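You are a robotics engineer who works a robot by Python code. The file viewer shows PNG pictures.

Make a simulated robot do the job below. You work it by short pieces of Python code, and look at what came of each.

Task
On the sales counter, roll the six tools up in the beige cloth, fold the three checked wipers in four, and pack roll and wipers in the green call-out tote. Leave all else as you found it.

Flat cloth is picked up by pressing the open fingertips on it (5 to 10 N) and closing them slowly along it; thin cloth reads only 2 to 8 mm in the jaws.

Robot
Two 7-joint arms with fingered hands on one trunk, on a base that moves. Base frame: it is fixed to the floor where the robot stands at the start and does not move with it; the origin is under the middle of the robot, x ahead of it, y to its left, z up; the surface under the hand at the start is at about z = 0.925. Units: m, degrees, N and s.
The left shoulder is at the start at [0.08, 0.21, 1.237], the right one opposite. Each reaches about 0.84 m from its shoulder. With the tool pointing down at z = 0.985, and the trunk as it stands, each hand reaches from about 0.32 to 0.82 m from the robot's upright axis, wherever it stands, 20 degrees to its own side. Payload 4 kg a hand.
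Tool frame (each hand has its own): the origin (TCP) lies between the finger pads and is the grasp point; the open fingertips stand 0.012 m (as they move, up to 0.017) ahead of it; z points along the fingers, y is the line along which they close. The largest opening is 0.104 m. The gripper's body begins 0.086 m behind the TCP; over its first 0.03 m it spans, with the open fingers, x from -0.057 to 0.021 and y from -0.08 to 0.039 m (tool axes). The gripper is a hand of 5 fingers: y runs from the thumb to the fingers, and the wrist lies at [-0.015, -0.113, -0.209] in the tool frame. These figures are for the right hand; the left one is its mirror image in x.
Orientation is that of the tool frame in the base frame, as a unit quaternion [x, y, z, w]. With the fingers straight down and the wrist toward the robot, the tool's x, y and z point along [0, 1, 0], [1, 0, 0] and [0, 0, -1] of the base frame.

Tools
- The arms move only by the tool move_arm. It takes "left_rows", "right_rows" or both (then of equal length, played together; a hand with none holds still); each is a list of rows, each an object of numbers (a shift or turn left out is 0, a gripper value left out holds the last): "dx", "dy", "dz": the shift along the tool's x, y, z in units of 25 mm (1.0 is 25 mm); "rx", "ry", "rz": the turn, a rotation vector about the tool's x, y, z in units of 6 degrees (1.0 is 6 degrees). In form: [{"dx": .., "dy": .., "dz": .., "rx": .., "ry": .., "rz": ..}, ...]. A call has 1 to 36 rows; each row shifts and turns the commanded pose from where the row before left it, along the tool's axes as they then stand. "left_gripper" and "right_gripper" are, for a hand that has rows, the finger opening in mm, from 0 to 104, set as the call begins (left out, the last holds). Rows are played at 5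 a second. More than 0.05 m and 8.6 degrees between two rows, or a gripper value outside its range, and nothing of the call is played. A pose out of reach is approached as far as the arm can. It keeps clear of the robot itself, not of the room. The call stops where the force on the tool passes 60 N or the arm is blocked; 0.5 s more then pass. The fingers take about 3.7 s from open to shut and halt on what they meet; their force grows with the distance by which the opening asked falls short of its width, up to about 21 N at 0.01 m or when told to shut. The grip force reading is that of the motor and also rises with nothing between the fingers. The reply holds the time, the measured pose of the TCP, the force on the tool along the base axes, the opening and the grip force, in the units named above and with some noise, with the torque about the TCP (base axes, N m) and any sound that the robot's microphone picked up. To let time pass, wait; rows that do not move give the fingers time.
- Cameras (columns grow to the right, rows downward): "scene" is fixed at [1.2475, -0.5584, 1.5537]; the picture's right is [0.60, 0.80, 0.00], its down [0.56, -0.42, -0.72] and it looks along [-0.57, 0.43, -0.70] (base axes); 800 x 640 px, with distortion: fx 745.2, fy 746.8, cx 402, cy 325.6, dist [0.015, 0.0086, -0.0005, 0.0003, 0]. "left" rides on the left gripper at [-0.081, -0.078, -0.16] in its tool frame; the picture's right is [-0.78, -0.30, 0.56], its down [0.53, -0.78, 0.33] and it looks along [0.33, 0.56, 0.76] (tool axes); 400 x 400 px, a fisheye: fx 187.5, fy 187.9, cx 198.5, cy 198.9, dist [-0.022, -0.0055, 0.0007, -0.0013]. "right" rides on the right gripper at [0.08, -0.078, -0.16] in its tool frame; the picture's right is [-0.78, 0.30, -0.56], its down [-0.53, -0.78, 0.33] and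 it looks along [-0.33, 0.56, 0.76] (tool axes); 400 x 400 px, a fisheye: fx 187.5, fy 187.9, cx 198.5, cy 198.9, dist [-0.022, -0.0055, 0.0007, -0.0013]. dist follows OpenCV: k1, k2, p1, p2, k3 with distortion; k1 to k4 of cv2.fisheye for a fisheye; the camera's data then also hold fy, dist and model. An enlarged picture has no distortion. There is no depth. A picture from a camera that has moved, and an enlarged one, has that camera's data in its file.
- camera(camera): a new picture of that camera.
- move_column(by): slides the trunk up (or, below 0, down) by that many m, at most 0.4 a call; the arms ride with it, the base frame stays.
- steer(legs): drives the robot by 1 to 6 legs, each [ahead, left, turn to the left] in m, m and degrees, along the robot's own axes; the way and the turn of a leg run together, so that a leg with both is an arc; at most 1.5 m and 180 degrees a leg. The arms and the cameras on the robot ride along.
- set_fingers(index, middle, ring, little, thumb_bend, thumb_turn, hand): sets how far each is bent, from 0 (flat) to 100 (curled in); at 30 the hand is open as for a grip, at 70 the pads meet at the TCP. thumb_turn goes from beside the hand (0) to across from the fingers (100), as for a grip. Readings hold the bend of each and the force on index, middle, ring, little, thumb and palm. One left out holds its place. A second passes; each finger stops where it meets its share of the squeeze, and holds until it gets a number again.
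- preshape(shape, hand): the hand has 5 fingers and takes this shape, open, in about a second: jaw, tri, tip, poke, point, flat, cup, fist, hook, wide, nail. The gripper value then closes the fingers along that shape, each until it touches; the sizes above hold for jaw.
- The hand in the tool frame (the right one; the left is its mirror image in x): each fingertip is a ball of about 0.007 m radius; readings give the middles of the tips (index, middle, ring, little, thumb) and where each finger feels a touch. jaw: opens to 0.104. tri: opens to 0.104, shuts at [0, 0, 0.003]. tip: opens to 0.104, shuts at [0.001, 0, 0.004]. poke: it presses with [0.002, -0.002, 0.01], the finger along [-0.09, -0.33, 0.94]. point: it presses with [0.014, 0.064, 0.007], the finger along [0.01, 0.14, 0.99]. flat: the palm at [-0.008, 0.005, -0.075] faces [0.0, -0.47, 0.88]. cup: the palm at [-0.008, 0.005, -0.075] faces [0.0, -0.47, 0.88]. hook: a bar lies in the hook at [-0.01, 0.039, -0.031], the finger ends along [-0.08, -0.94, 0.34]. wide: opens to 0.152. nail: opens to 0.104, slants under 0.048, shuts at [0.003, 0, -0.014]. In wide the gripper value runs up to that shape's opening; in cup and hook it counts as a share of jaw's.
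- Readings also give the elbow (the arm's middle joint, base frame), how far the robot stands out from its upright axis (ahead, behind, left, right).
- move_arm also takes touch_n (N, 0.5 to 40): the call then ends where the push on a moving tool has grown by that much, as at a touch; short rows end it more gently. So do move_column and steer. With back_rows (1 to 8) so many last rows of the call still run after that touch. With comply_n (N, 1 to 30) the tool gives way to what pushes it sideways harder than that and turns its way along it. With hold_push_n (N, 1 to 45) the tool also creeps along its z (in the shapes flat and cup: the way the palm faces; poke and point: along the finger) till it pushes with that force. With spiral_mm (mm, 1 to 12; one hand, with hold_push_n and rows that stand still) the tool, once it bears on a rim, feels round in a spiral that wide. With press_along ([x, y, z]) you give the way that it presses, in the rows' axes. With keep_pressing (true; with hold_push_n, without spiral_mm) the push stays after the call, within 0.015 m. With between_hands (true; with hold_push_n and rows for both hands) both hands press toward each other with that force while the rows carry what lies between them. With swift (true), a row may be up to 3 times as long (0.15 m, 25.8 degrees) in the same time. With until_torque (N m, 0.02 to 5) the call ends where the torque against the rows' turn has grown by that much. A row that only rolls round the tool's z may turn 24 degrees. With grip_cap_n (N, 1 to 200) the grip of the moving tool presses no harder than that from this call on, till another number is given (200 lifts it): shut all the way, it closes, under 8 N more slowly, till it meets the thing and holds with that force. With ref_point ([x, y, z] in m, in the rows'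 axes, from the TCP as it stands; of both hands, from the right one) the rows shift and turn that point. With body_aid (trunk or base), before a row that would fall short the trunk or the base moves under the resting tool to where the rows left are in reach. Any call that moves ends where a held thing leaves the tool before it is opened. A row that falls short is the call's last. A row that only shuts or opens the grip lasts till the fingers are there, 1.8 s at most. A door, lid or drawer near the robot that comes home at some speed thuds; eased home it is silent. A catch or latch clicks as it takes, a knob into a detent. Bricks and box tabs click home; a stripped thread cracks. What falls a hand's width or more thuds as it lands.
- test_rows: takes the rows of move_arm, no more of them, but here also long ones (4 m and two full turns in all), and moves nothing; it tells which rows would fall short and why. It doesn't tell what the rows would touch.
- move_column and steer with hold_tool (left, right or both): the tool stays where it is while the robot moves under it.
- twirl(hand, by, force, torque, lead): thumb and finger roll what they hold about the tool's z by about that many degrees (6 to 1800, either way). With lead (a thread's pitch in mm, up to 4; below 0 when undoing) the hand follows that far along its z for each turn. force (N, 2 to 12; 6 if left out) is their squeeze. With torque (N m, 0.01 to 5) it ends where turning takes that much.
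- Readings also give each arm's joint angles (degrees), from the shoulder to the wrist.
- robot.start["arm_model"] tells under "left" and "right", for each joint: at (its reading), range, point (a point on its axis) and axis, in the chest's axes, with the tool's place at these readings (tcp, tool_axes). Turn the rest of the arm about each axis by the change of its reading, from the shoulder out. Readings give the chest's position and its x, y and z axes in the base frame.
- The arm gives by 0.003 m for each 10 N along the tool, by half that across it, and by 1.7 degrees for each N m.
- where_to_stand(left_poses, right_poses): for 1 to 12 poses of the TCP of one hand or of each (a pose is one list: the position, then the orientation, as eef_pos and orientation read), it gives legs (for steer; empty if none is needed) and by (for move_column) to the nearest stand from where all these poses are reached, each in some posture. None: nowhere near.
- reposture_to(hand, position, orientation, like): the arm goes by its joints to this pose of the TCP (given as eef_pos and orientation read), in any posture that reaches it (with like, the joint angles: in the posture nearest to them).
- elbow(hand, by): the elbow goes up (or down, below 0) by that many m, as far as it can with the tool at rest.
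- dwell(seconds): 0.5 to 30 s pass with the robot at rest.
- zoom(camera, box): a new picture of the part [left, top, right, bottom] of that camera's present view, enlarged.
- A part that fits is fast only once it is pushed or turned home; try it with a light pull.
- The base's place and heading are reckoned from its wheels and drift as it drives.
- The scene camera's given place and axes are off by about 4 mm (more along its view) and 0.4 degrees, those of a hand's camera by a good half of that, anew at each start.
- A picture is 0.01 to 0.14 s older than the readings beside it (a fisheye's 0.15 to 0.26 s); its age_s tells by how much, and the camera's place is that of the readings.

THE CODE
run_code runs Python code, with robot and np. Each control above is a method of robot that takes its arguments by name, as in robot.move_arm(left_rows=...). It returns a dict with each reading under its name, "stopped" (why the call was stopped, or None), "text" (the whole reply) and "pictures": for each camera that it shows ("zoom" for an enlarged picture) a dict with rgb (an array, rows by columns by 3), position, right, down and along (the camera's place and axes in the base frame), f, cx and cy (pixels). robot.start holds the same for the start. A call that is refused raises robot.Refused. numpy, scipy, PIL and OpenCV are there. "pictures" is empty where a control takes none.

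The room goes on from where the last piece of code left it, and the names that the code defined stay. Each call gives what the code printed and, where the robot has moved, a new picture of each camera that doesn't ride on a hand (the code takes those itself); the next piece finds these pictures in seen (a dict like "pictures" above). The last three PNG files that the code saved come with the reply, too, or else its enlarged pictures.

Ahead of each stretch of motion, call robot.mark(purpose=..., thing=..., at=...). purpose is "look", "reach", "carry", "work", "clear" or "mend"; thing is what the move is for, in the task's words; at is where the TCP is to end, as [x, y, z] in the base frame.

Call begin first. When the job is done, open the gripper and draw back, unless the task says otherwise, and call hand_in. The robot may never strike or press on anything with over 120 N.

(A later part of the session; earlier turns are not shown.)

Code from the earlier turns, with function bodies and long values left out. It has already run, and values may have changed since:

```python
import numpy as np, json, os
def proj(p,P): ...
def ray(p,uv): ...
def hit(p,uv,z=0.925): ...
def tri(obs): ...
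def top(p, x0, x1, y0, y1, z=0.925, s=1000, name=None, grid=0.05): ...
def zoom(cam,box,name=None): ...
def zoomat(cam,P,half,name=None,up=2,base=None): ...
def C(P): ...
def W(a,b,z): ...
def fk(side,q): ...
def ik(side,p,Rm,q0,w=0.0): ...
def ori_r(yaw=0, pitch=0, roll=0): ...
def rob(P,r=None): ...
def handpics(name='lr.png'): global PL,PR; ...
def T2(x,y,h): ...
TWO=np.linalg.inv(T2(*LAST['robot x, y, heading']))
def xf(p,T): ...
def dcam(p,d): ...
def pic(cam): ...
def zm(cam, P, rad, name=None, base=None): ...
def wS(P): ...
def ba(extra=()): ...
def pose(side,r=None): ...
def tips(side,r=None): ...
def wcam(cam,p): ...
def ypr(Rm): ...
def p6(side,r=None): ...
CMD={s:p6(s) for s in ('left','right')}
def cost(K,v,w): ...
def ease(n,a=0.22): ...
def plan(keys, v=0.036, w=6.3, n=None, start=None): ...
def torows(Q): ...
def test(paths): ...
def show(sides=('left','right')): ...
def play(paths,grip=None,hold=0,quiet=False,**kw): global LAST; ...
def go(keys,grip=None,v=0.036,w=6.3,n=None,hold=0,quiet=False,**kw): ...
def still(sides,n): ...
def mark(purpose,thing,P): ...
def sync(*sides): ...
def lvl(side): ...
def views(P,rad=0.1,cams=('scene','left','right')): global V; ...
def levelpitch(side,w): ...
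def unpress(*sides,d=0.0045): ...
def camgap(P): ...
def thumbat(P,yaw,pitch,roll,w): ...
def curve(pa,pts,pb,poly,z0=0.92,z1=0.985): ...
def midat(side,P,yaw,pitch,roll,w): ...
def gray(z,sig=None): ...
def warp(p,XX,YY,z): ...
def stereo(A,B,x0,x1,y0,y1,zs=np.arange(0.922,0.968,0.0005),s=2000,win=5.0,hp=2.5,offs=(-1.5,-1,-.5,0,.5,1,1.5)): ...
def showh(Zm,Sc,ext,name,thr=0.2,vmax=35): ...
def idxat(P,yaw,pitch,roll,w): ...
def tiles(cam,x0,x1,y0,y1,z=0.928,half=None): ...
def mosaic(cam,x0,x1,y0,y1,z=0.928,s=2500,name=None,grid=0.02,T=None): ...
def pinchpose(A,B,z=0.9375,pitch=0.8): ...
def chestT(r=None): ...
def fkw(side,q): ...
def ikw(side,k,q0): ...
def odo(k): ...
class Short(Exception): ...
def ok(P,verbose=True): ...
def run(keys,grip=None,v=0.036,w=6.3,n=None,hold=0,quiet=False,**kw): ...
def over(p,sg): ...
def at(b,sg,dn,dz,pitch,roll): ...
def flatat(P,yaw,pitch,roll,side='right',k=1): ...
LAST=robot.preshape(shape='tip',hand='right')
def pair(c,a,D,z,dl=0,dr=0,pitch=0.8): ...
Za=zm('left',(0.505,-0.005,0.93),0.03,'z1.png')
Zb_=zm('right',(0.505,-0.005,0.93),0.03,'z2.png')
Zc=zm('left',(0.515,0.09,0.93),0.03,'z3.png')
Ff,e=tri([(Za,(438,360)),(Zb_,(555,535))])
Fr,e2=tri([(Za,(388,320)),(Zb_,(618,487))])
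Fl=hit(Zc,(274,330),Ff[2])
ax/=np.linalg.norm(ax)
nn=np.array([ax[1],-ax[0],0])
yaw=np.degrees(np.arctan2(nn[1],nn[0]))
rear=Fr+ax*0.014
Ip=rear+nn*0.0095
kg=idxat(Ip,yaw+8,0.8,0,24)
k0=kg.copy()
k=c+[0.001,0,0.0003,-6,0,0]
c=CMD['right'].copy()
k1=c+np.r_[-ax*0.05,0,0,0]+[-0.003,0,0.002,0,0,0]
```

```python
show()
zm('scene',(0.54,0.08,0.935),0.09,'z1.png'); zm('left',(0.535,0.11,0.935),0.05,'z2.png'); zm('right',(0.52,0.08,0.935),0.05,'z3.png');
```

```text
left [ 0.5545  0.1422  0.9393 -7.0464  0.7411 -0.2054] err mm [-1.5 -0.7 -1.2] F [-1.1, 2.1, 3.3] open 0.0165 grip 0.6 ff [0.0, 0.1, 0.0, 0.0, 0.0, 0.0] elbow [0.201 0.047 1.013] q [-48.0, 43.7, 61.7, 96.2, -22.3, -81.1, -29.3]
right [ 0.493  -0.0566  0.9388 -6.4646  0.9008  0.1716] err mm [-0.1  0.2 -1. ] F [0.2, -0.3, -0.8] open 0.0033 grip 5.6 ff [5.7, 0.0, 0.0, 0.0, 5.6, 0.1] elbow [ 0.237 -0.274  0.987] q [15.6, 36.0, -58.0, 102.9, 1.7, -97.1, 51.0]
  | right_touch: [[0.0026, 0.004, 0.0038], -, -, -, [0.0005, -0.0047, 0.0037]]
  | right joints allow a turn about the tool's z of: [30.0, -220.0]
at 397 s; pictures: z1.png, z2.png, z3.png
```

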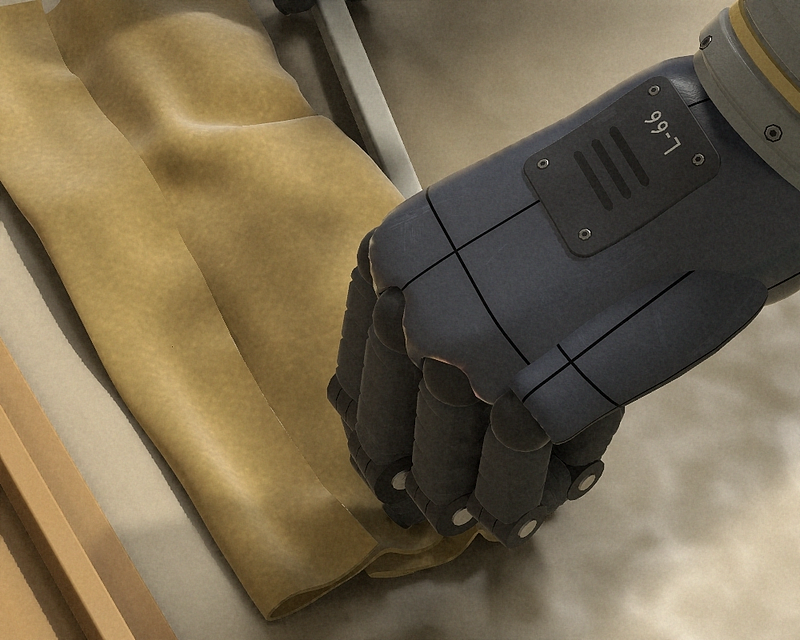

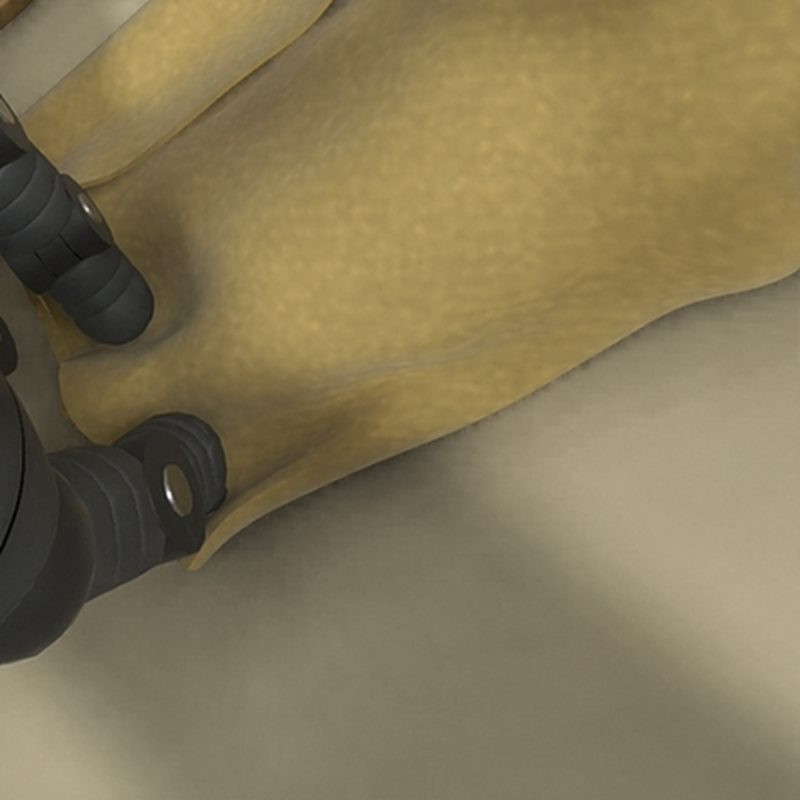

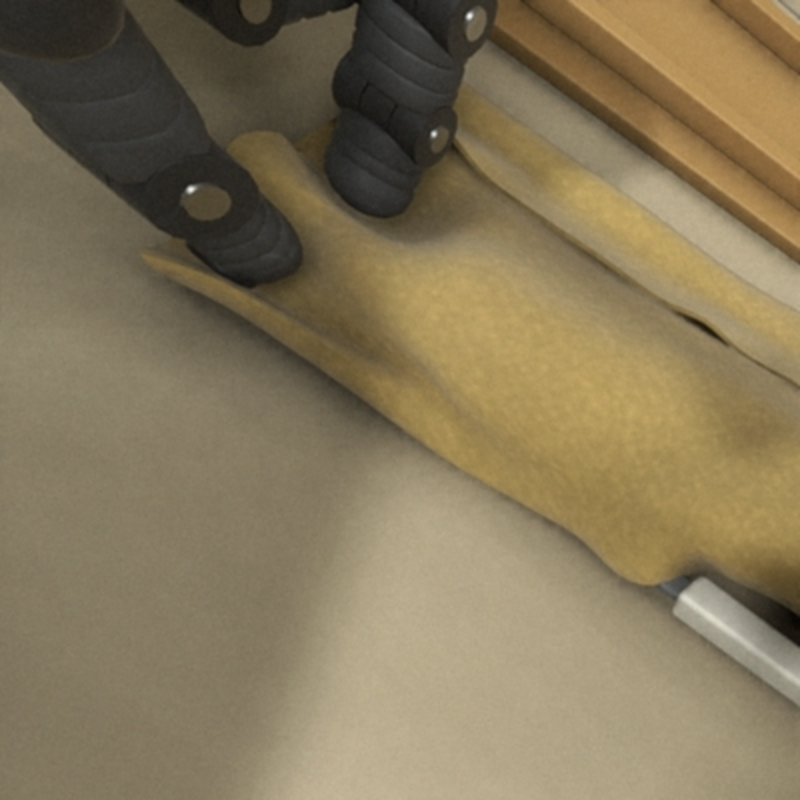

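```python
unpress('left',d=0.0008)
k=CMD['left']+[0,0,0.0008,0,0,0]
go({'left':[k]},grip={'left':0},n=2,hold=3,grip_cap_n=10)
c=CMD['right'].copy()
k1=c+np.r_[-ax*0.018,0,0,0]+[-0.004,0,0.0,0,0,0]
mark('mend','white tool that came through the cloth',k1)
go({'right':[k1]},n=5,hold=2,grip_cap_n=10); show(['left'])
zm('left',(0.525,0.08,0.935),0.06,'z1.png'); zm('right',(0.51,0.05,0.935),0.06,'z2.png');
```

```text
left [ 0.5547  0.1424  0.9388 -7.0464  0.7411 -0.2054] err mm [ 0.1  0.2 -0.5] F [-0.6, 1.5, 0.5] open 0.0139 grip 10.0 ff [0.1, 0.1, 0.0, 0.1, 0.0, 0.1] elbow [0.201 0.047 1.013] q [-48.1, 43.6, 61.7, 96.3, -22.3, -81.0, -29.2]
  | right_touch: [[0.0015, 0.0043, 0.0044], -, -, -, [-0.0001, -0.005, 0.0049]]
  | left joints allow a turn about the tool's z of: [80.0, -170.0]
right [ 0.4867 -0.0742  0.9383 -6.4646  0.9008  0.1716] err mm [ 0.3  0.5 -1.5] F [1.6, -2.1, 0.3] open 0.0051 grip 9.8 ff [9.3, 0.0, 0.0, 0.0, 8.9, 0.1] elbow [ 0.222 -0.281  0.98 ] q [19.6, 33.5, -58.5, 105.9, 1.2, -97.0, 48.1]
  | right_touch: [[0.0015, 0.0055, 0.0039], -, -, -, [0.0007, -0.0038, 0.0043]]
  | right joints allow a turn about the tool's z of: [30.0, -230.0]
left [ 0.5545  0.1418  0.9389 -7.0464  0.7411 -0.2054] err mm [-0.  -0.3 -0.4] F [-1.9, 2.6, 0.7] open 0.0139 grip 9.6 ff [0.0, 0.1, 0.0, 0.0, 0.0, 0.1] elbow [0.201 0.047 1.013] q [-48.1, 43.7, 61.7, 96.3, -22.3, -81.1, -29.2]
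  | right_touch: [[0.0015, 0.0055, 0.0039], -, -, -, [0.0007, -0.0038, 0.0043]]
  | right joints allow a turn about the tool's z of: [30.0, -230.0]
at 404 s; pictures: scene, z1.png, z2.png
```

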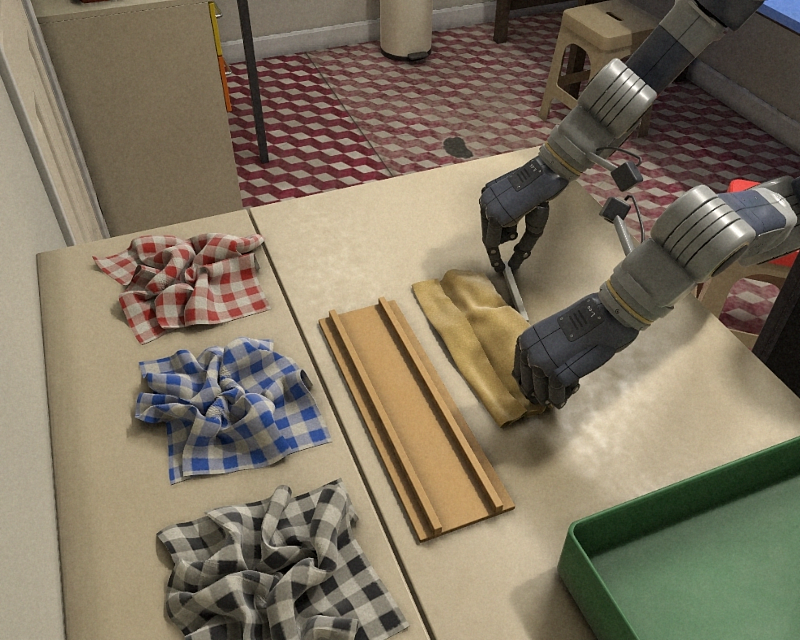

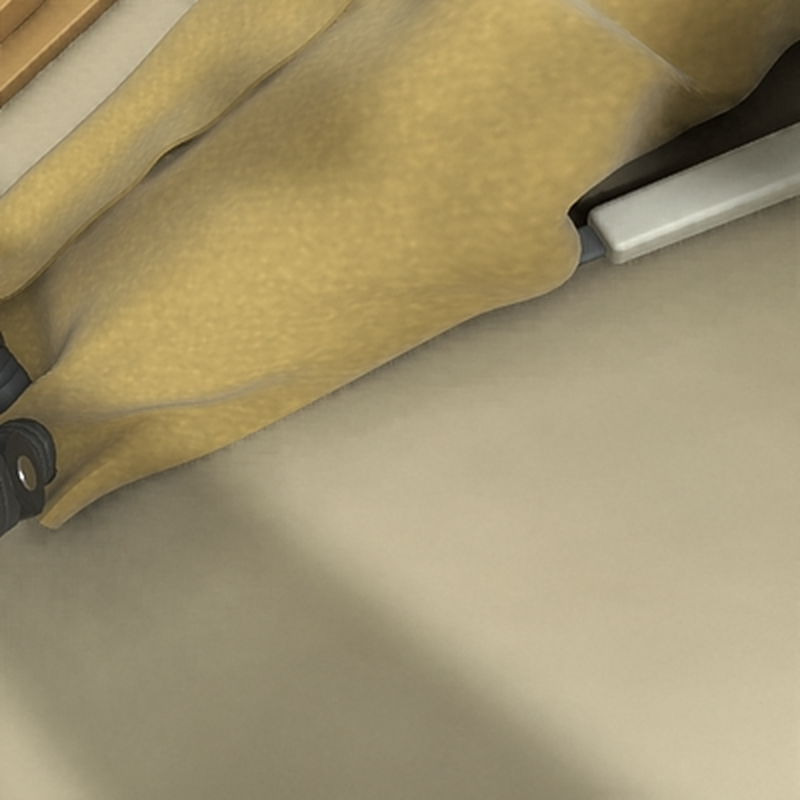

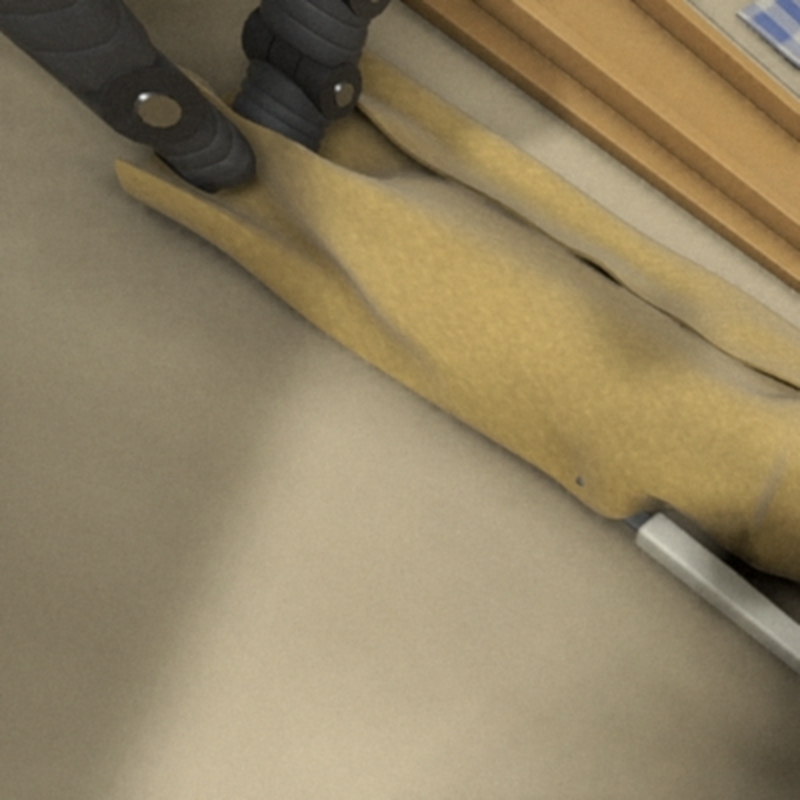

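```python
def Fw(side,r=None): return np.round(TWO[:3,:3]@np.array((r or LAST)[side+'_contact_force']),1)
print(Fw('left'),Fw('right'))
c=CMD['right'].copy()
k1=c+np.r_[-ax*0.008,0,0,0]+[0,0,0.003,0,14,0]; k2=c+np.r_[-ax*0.016,0,0,0]+[0,0,0.003,0,-2,0]
go({'right':[k1,k2]},n=7,hold=2); print(Fw('left'),Fw('right'),LAST['left_opening'])
zm('left',(0.525,0.07,0.935),0.07,'z1.png'); zm('right',(0.51,0.03,0.935),0.04,'z2.png');
```

```text
[-2.  -2.5  0.7] [1.6 2.1 0.3]
right [ 0.4844 -0.0903  0.942  -6.4608 -1.0992  0.2575] err mm [ 0.3  0.1 -0.8] F [-0.2, -0.2, -0.5] open 0.0053 grip 9.6 ff [9.2, 0.0, 0.0, 0.0, 8.8, 0.0] elbow [ 0.221 -0.288  0.981] q [22.1, 34.2, -57.5, 106.9, 4.4, -98.6, 45.7]
  | right_touch: [[0.0022, 0.005, 0.0034], -, -, -, [0.0006, -0.0055, 0.0032]]
  | right joints allow a turn about the tool's z of: [30.0, -220.0]
[-1.9 -0.8  0.7] [ 0.2 -0.1 -0.5] 0.0139
at 410 s; pictures: scene, z1.png, z2.png
```

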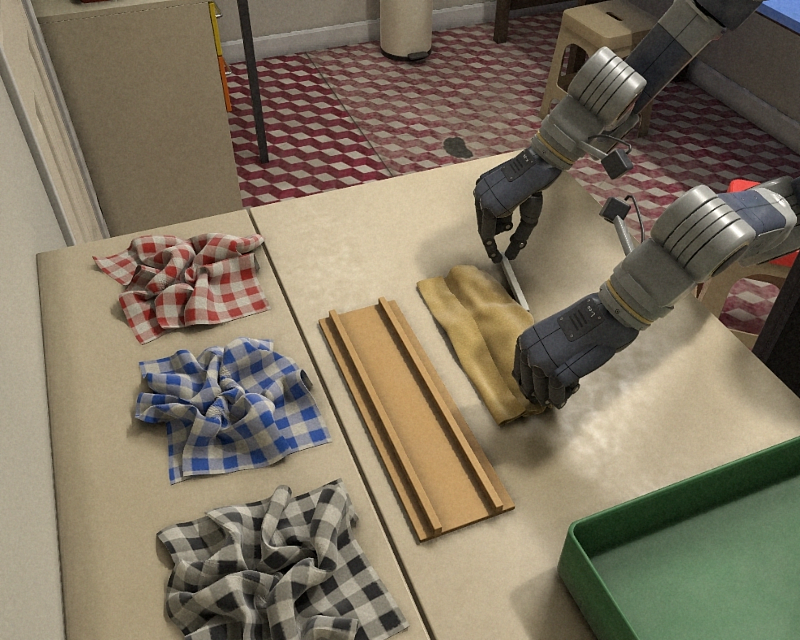

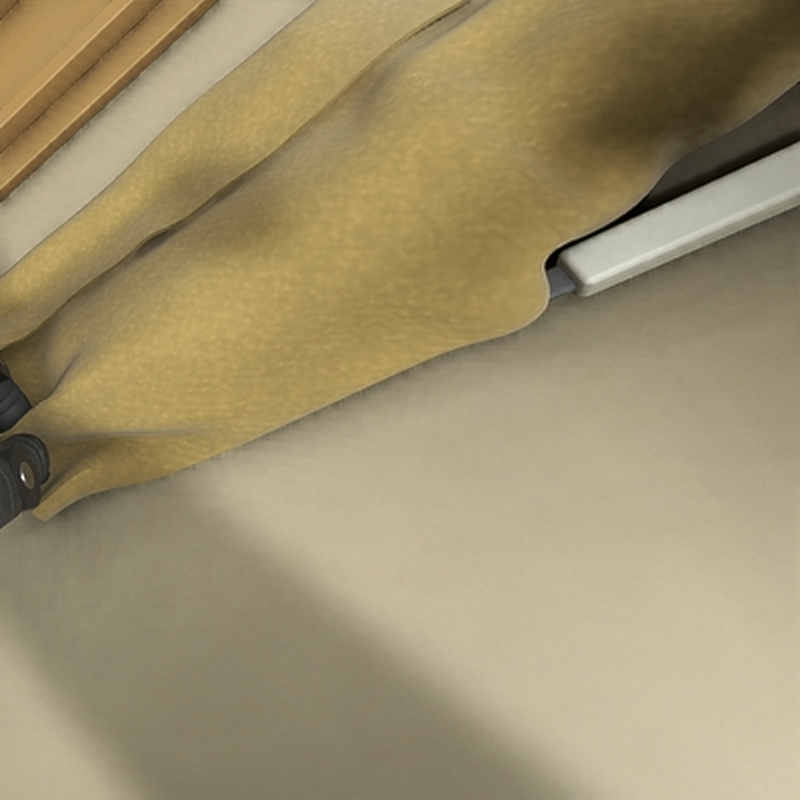

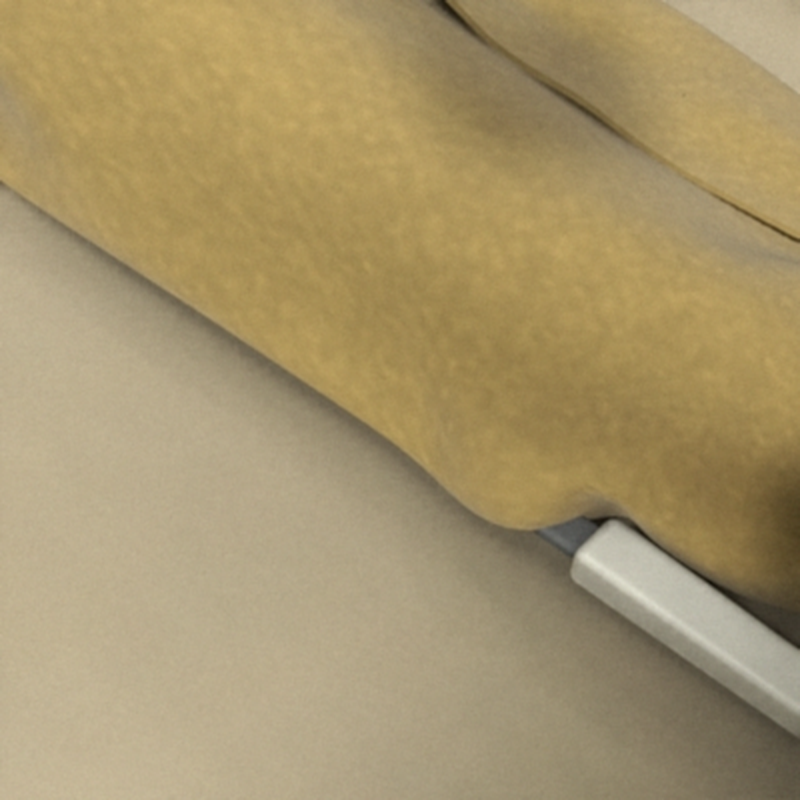

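```python
c=CMD['right'].copy()
k1=c+[0.003,-0.035,0,1,4,0]; k2=c+[0.006,-0.07,0,2,1,0]
mark('mend','white tool that came through the cloth',k2)
go({'right':[k1,k2]},n=14,hold=1); print(Fw('left'),Fw('right'),LAST['left_opening'])
zm('scene',(0.54,0.0,0.935),0.12,'z1.png'); zm('left',(0.52,-0.02,0.935),0.06,'z2.png'); zm('right',(0.51,-0.04,0.935),0.05,'z3.png');
```

```text
right [ 0.4892 -0.1603  0.9422 -4.823  -0.0198  0.1129] err mm [-0.8  0.2 -0.6] F [-0.8, -0.9, 0.9] open 0.0059 grip 10.1 ff [9.6, 0.1, 0.1, 0.0, 9.5, 0.0] elbow [ 0.181 -0.308  0.969] q [36.2, 29.5, -56.4, 110.8, 7.5, -93.5, 31.5]
  | right_touch: [[0.0036, 0.0051, 0.004], -, -, -, [0.0013, -0.005, 0.0039]]
  | right joints allow a turn about the tool's z of: [40.0, -220.0]
[-1.1 -1.4  0.6] [ 1.1 -0.5  0.9] 0.0139
at 414 s; pictures: scene, z1.png, z2.png, z3.png
```

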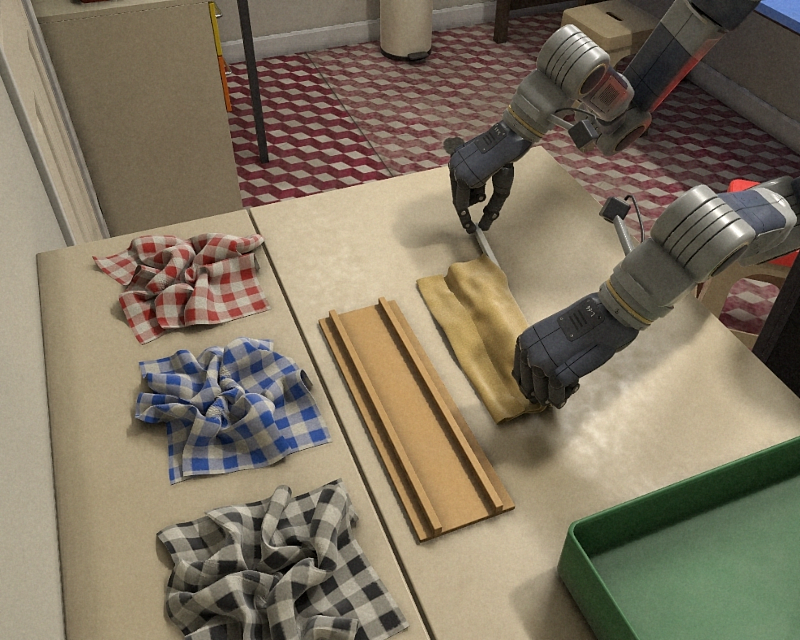

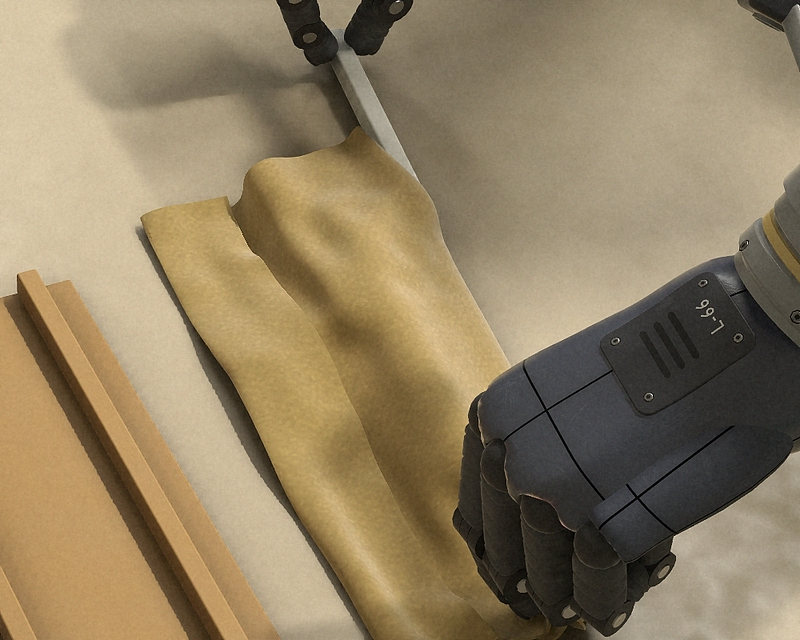

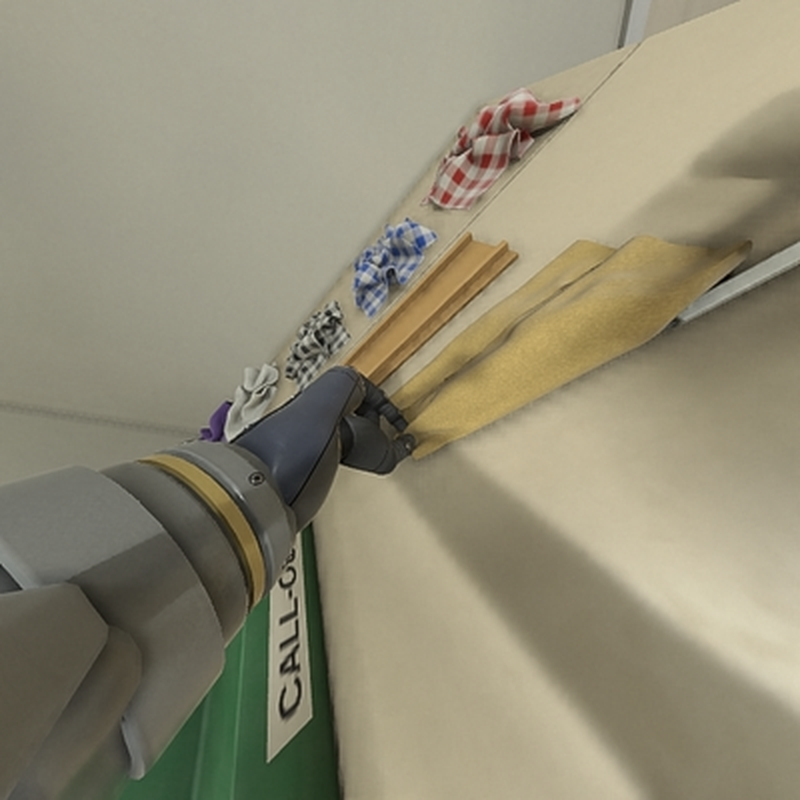

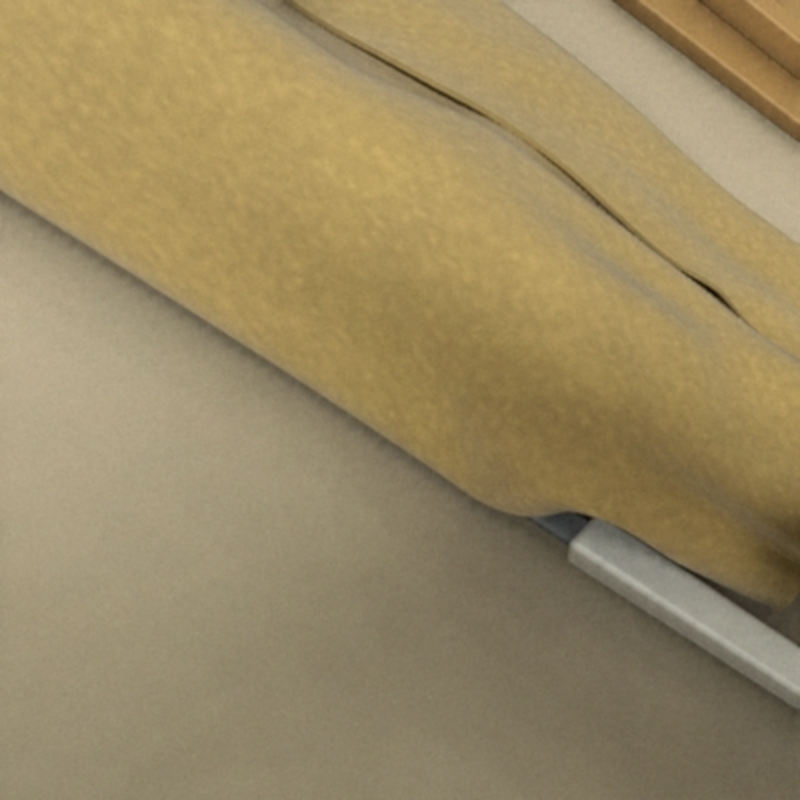

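```python
c=CMD['right'].copy()
k1=c+[0.003,-0.05,0,1,3,0]; k2=c+[0.005,-0.10,-0.002,2,0.8,0]
mark('mend','white tool that came through the cloth',k2)
run({'right':[k1,k2]},n=16,hold=1); print(Fw('left'),Fw('right'),LAST['left_opening'])
zm('scene',(0.54,-0.06,0.935),0.12,'z1.png'); zm('right',(0.52,-0.10,0.935),0.06,'z3.png');
```

```text
right [ 0.4947 -0.2606  0.9398 -2.3923  0.6972 -0.0087] err mm [-0.3 -0.2 -1. ] F [0.0, -1.1, -0.1] open 0.0057 grip 10.2 ff [9.4, 0.0, 0.0, 0.0, 9.2, 0.1] elbow [ 0.144 -0.328  0.966] q [54.1, 28.2, -53.6, 109.5, 18.5, -87.0, 11.9]
  | right_touch: [[0.0021, 0.0045, 0.0045], -, -, -, [0.0002, -0.004, 0.0029]]
  | right joints allow a turn about the tool's z of: [60.0, -200.0]
[-0.9 -0.4  0.6] [ 1.1  0.3 -0.1] 0.0139
at 417 s; pictures: scene, z1.png, z3.png
```

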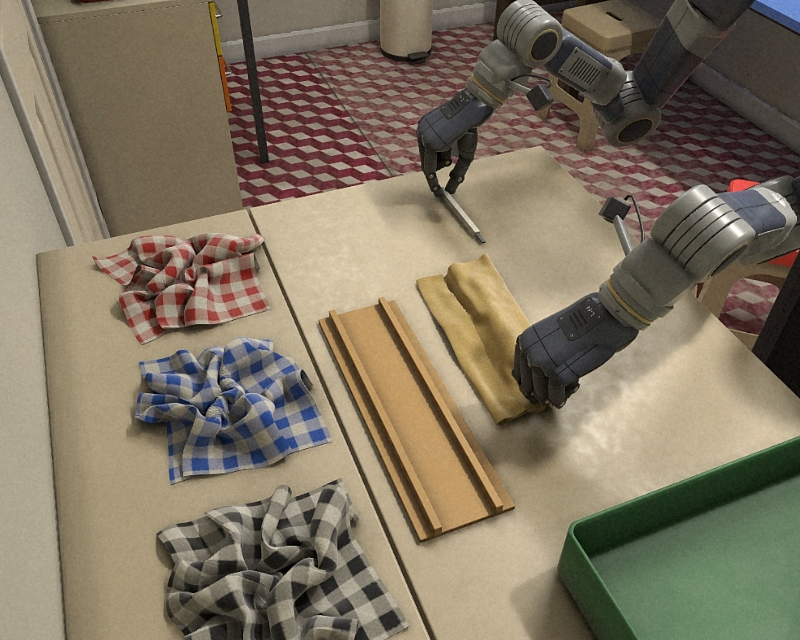

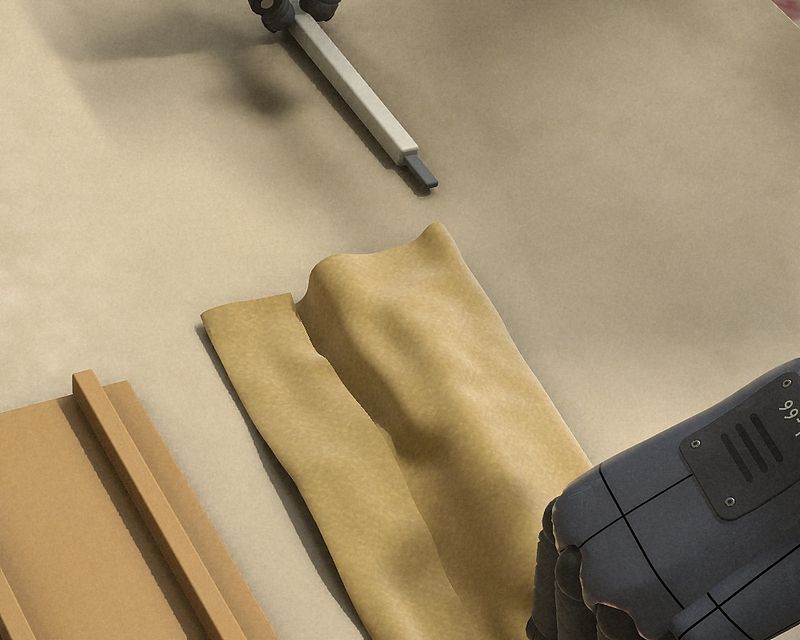

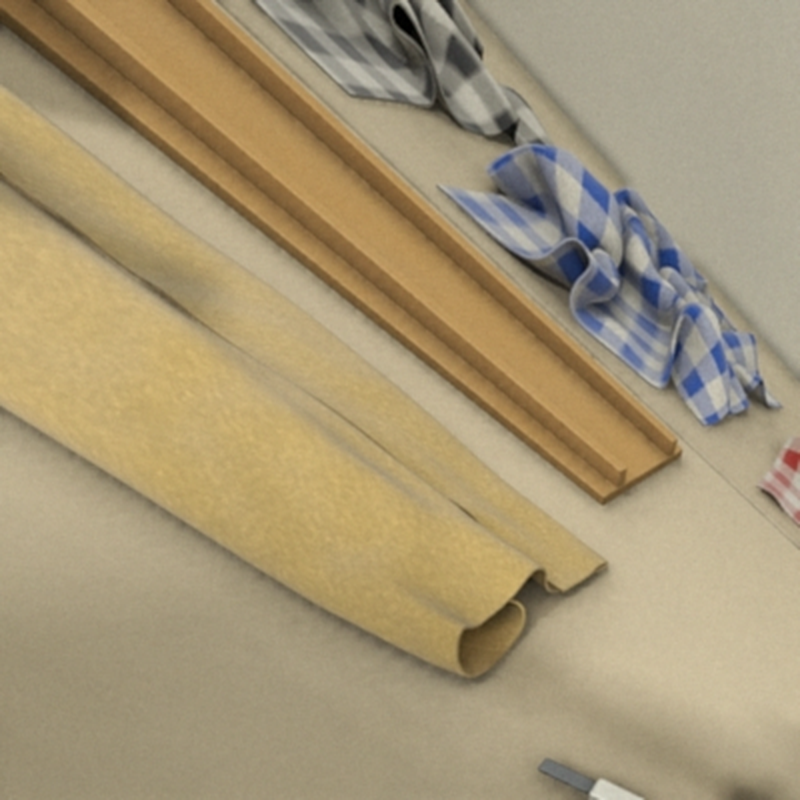

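```python
Za=zm('right',(0.53,-0.095,0.935),0.028,'z1.png'); Zb_=zm('scene',(0.54,-0.09,0.935),0.045,'z2.png'); Zc=zm('left',(0.53,-0.07,0.935),0.05,'z3.png')
```

```text
at 417 s; pictures: z1.png, z2.png, z3.png
```

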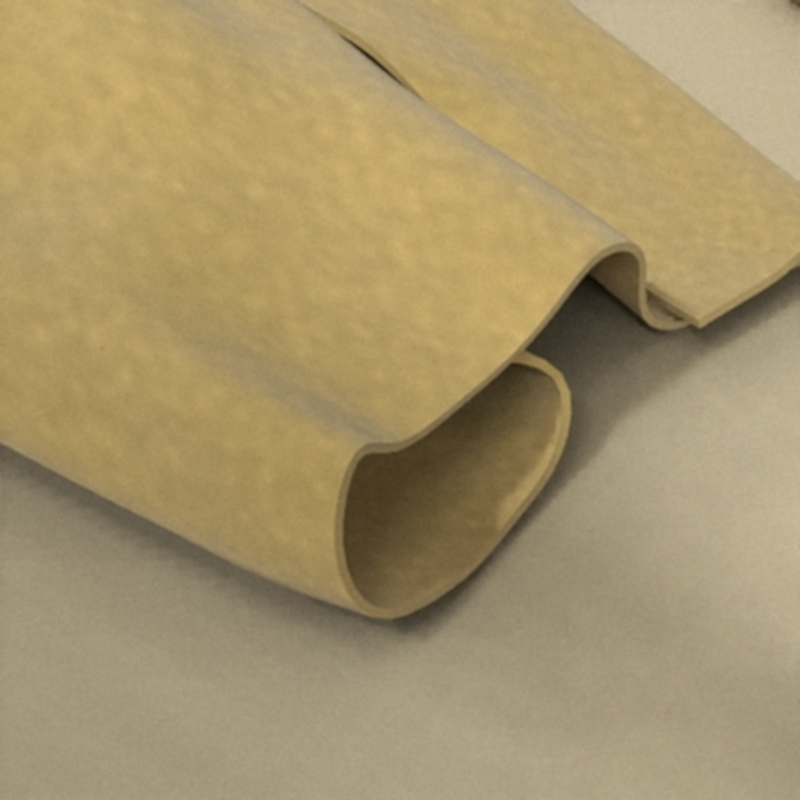

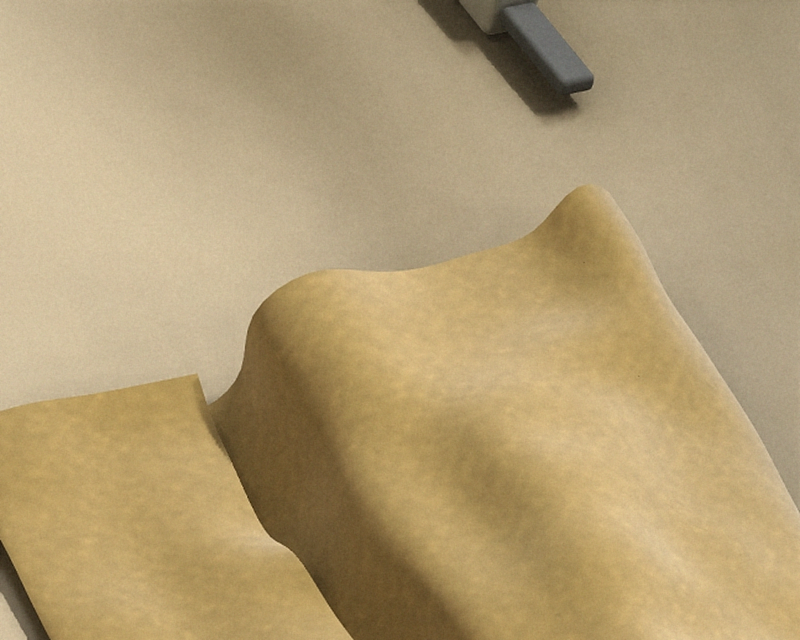

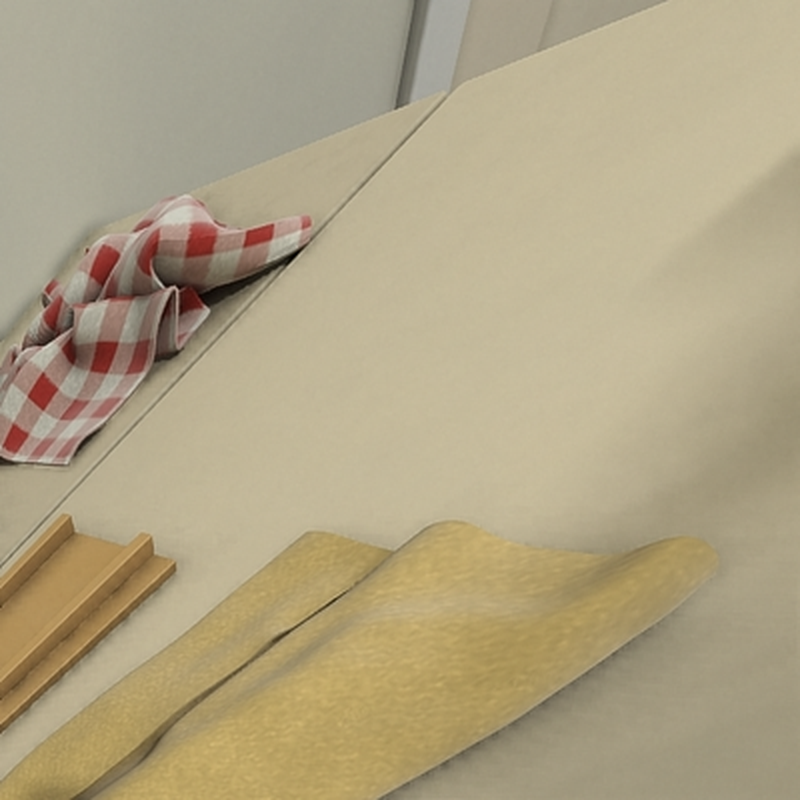

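```python
print('top of front',tri([(Za,(362,447)),(Zb_,(586,187))]),tri([(Za,(362,447)),(Zc,(700,540))]))
print('ridge',tri([(Za,(618,243)),(Zb_,(300,275))]))
for uv,z in [((385,614),0.927),((470,570),0.927),((540,495),0.929),((570,410),0.937),((340,530),0.935),((520,358),0.945)]: print(uv,hit(Za,uv,z))
Zt=zm('right',(0.505,-0.16,0.93),0.04,'z2.png'); Zs=zm('scene',(0.505,-0.17,0.93),0.06,'z3.png')
A=zm('left',(0.54,0.03,0.935),0.075); B=zm('right',(0.54,0.02,0.935),0.075)
S_=zm('scene',(0.54,0.0,0.935),0.085)
Zm,Sc,ext=stereo(A,B,0.49,0.62,-0.06,0.13); showh(Zm,Sc,ext,'z1.png')
```

```text
top of front (array([ 0.5127, -0.0935,  0.9491]), [0.001634271718520883, 0.0016342717185207868]) (array([ 0.5119, -0.0939,  0.9481]), [0.0025007392769154178, 0.002500739276915353])
ridge (array([ 0.5579, -0.0906,  0.9484]), [0.00124312063247761, 0.0012431206324774455])
(385, 614) [ 0.5106 -0.0965  0.927 ]
(470, 570) [ 0.5215 -0.0982  0.927 ]
(540, 495) [ 0.5348 -0.0975  0.929 ]
(570, 410) [ 0.5424 -0.0963  0.937 ]
(340, 530) [ 0.5126 -0.0916  0.935 ]
(520, 358) [ 0.5385 -0.0934  0.945 ]
offset -1.5 score 0.23255715
at 417 s; pictures: z2.png, z3.png, z1.png
```

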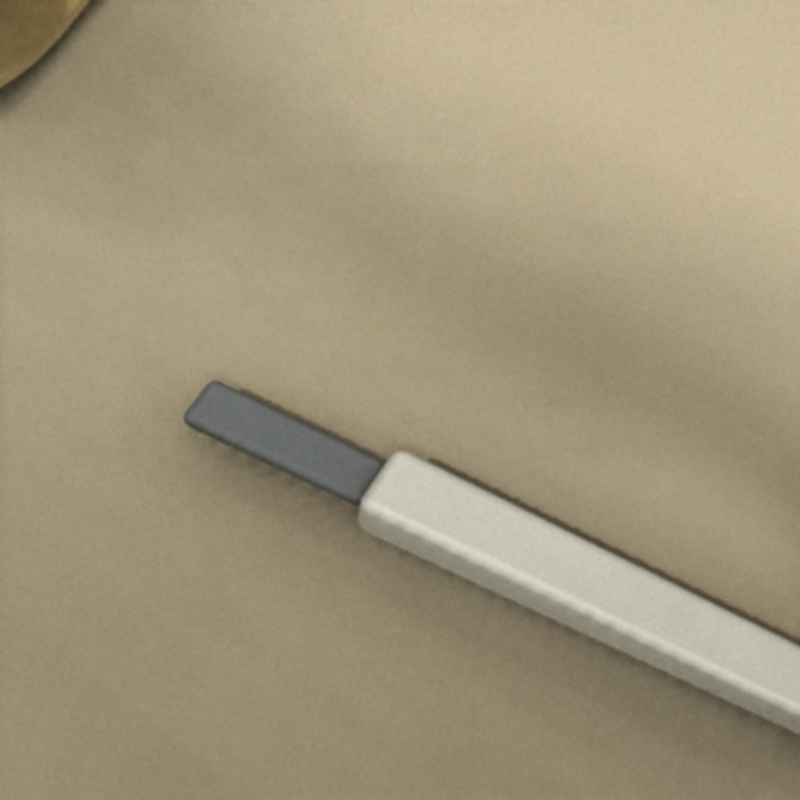

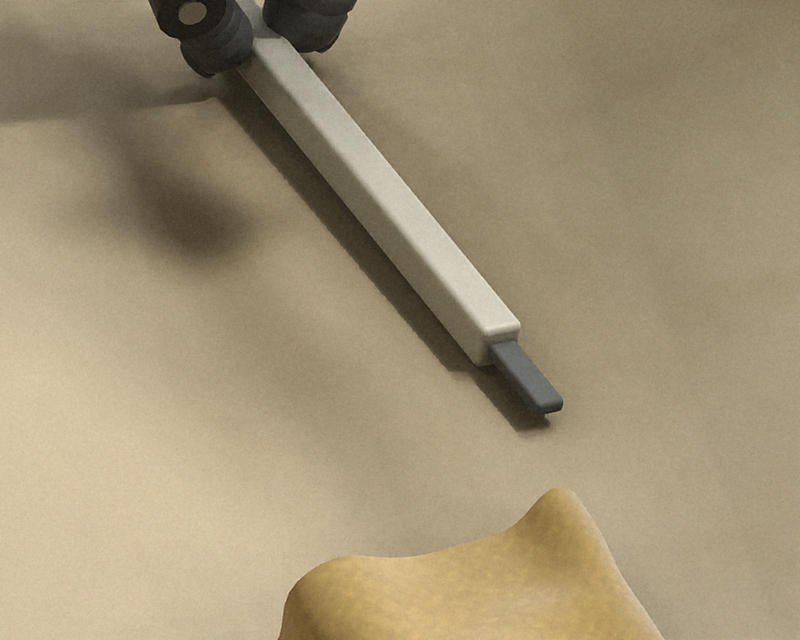

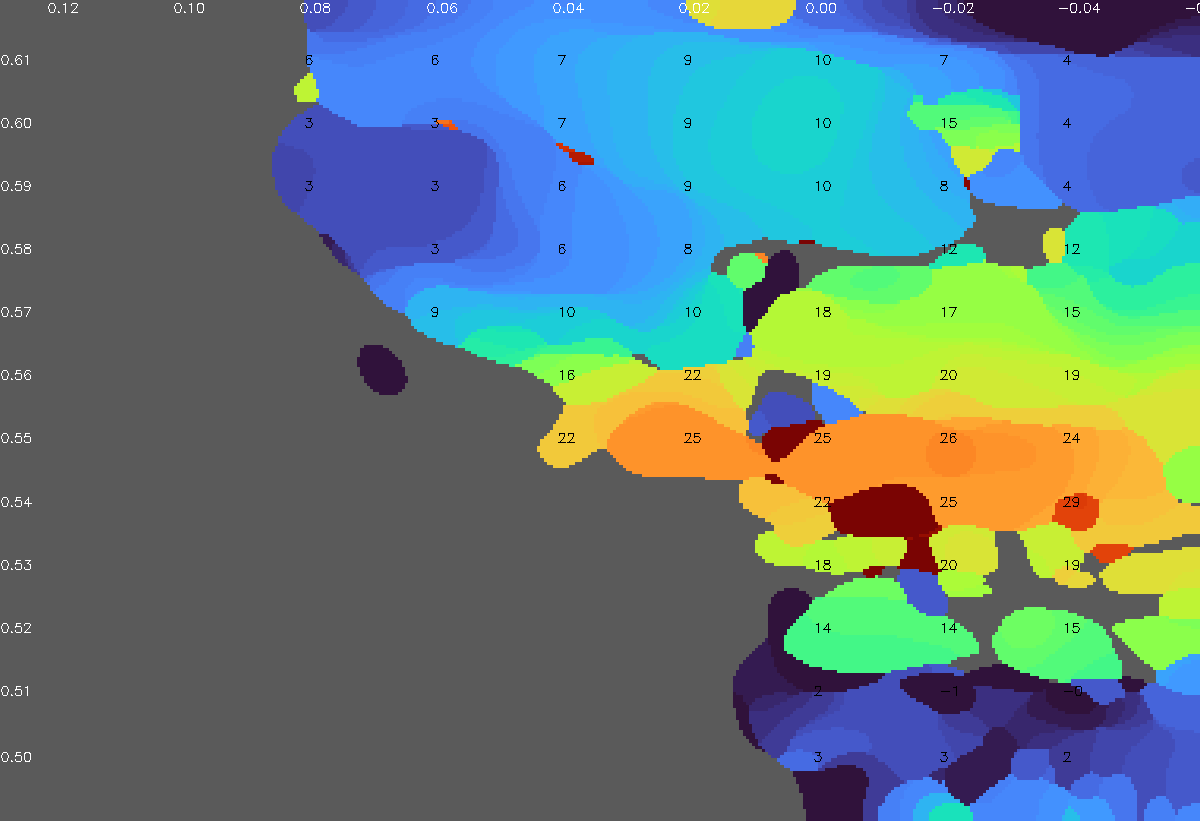

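```python
tipw,e=tri([(Zt,(202,402)),(Zs,(552,405))]); sf,e1=tri([(Zt,(363,503)),(Zs,(519,325))]); sr,e2=tri([(Zt,(402,455)),(Zs,(487,333))])
print(tipw,e,sf,e1,sr,e2)
T_=tips('right'); print(T_[[0,4]], (T_[0]+T_[4])/2)
print('top front edge near hand',tri([(Zt,(800,712)),(Zs,(400,168))]))
A=zm('left',(0.52,0.03,0.935),0.075,'z1.png'); B=zm('right',(0.52,0.0,0.935),0.075,'z2.png')
```

```text
[ 0.4905 -0.1356  0.9309] [0.00045300197595261573, 0.0004530019759527603] [ 0.4876 -0.1556  0.9343] [9.945170957964139e-05, 9.945170957954049e-05] [ 0.4947 -0.1555  0.9347] [0.0005645033704306344, 0.000564503370430567]
[[ 0.5039 -0.2593  0.9364]
 [ 0.4843 -0.2603  0.9363]] [ 0.4941 -0.2598  0.9363]
top front edge near hand (array([ 0.4884, -0.2105,  0.9351]), [0.0018789939322709894, 0.0018789939322710412])
at 417 s; pictures: z1.png, z2.png
```

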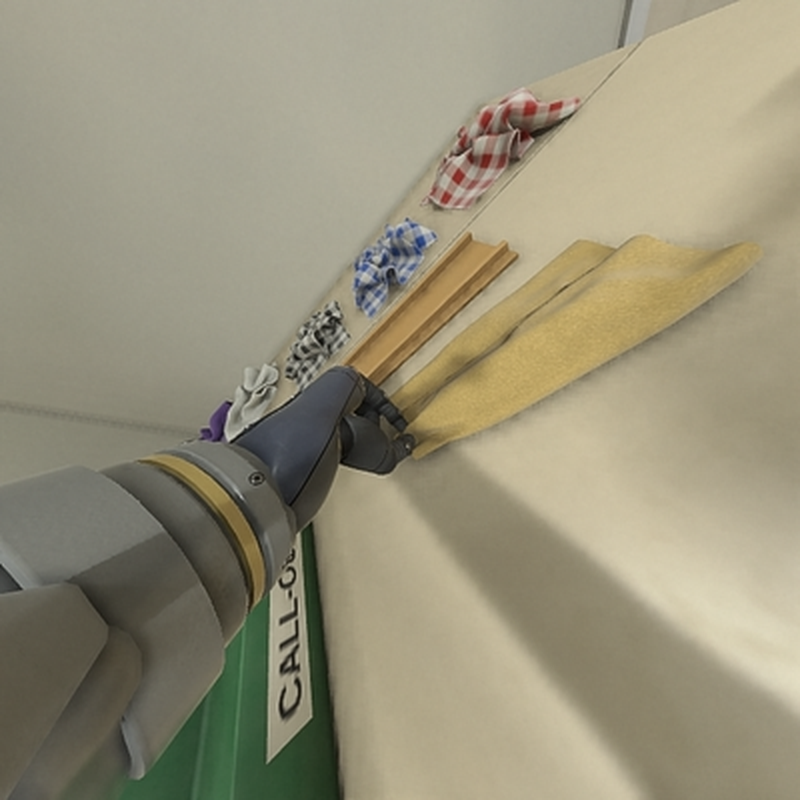

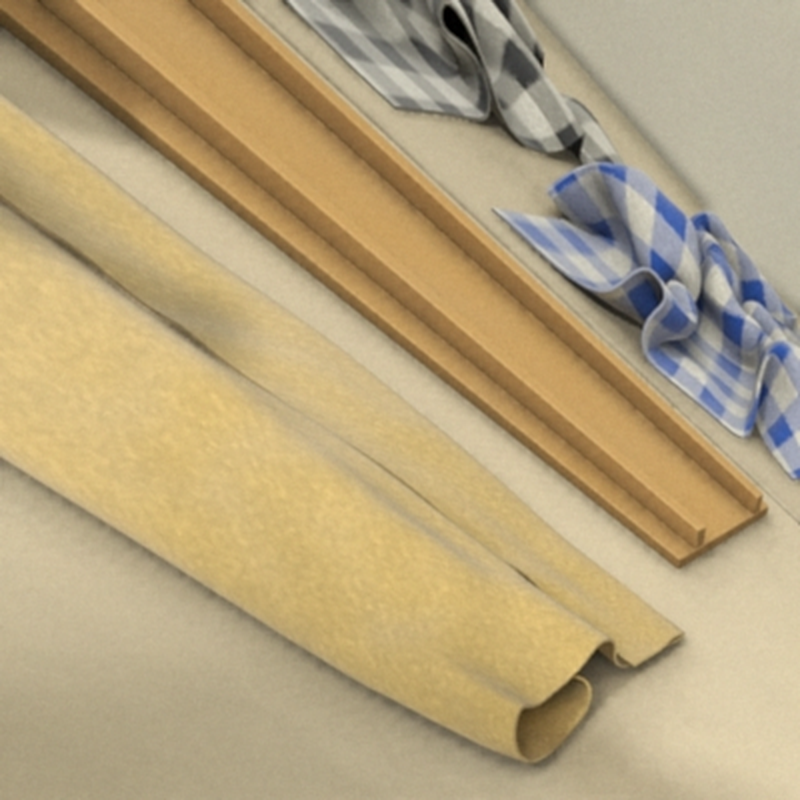

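```python
print([np.round(hit(A,uv,0.932),4) for uv in [(440,445),(550,390),(650,330),(755,258)]])
c=CMD['right'].copy(); cm=p6('right')
tipl=ori_r(*cm[3:]).T@(tipw-[0,0,0.001]-cm[:3])
def tipat(P,yaw,roll): return np.r_[np.array(P)-ori_r(yaw,0.8,roll)@tipl,yaw,0.8,roll]
yw=cm[3]-3.4; rl=cm[5]+1.2
ka=tipat((0.519,-0.118,0.9355),yw,rl); kb=tipat((0.5215,-0.098,0.9358),yw,rl); kc=tipat((0.5222,-0.075,0.9355),yw,rl)
mark('mend','white tool back into the roll',kc)
run({'right':[ka,kb,kc]},n=9,hold=1)
Zt=zm('right',(0.52,-0.11,0.935),0.04,'z2.png'); Zs=zm('scene',(0.52,-0.11,0.935),0.06,'z3.png')
```

```text
[array([0.525 , 0.1155, 0.932 ]), array([0.5106, 0.0202, 0.932 ]), array([ 0.5067, -0.0449,  0.932 ]), array([ 0.5076, -0.1016,  0.932 ])]
right [ 0.5187 -0.1998  0.9417 -5.6413  0.8285  1.1997] err mm [-0.3  0.5 -1.1] F [0.3, 0.8, -1.1] open 0.0057 grip 10.3 ff [9.0, 0.0, 0.0, 0.0, 8.7, 0.0] elbow [ 0.182 -0.321  0.976] q [40.6, 32.0, -53.5, 105.8, 12.5, -88.2, 26.7]
  | right_touch: [[0.0014, 0.0055, 0.0039], -, -, -, [0.0007, -0.004, 0.0035]]
  | right joints allow a turn about the tool's z of: [50.0, -200.0]
at 419 s; pictures: scene, z2.png, z3.png
```

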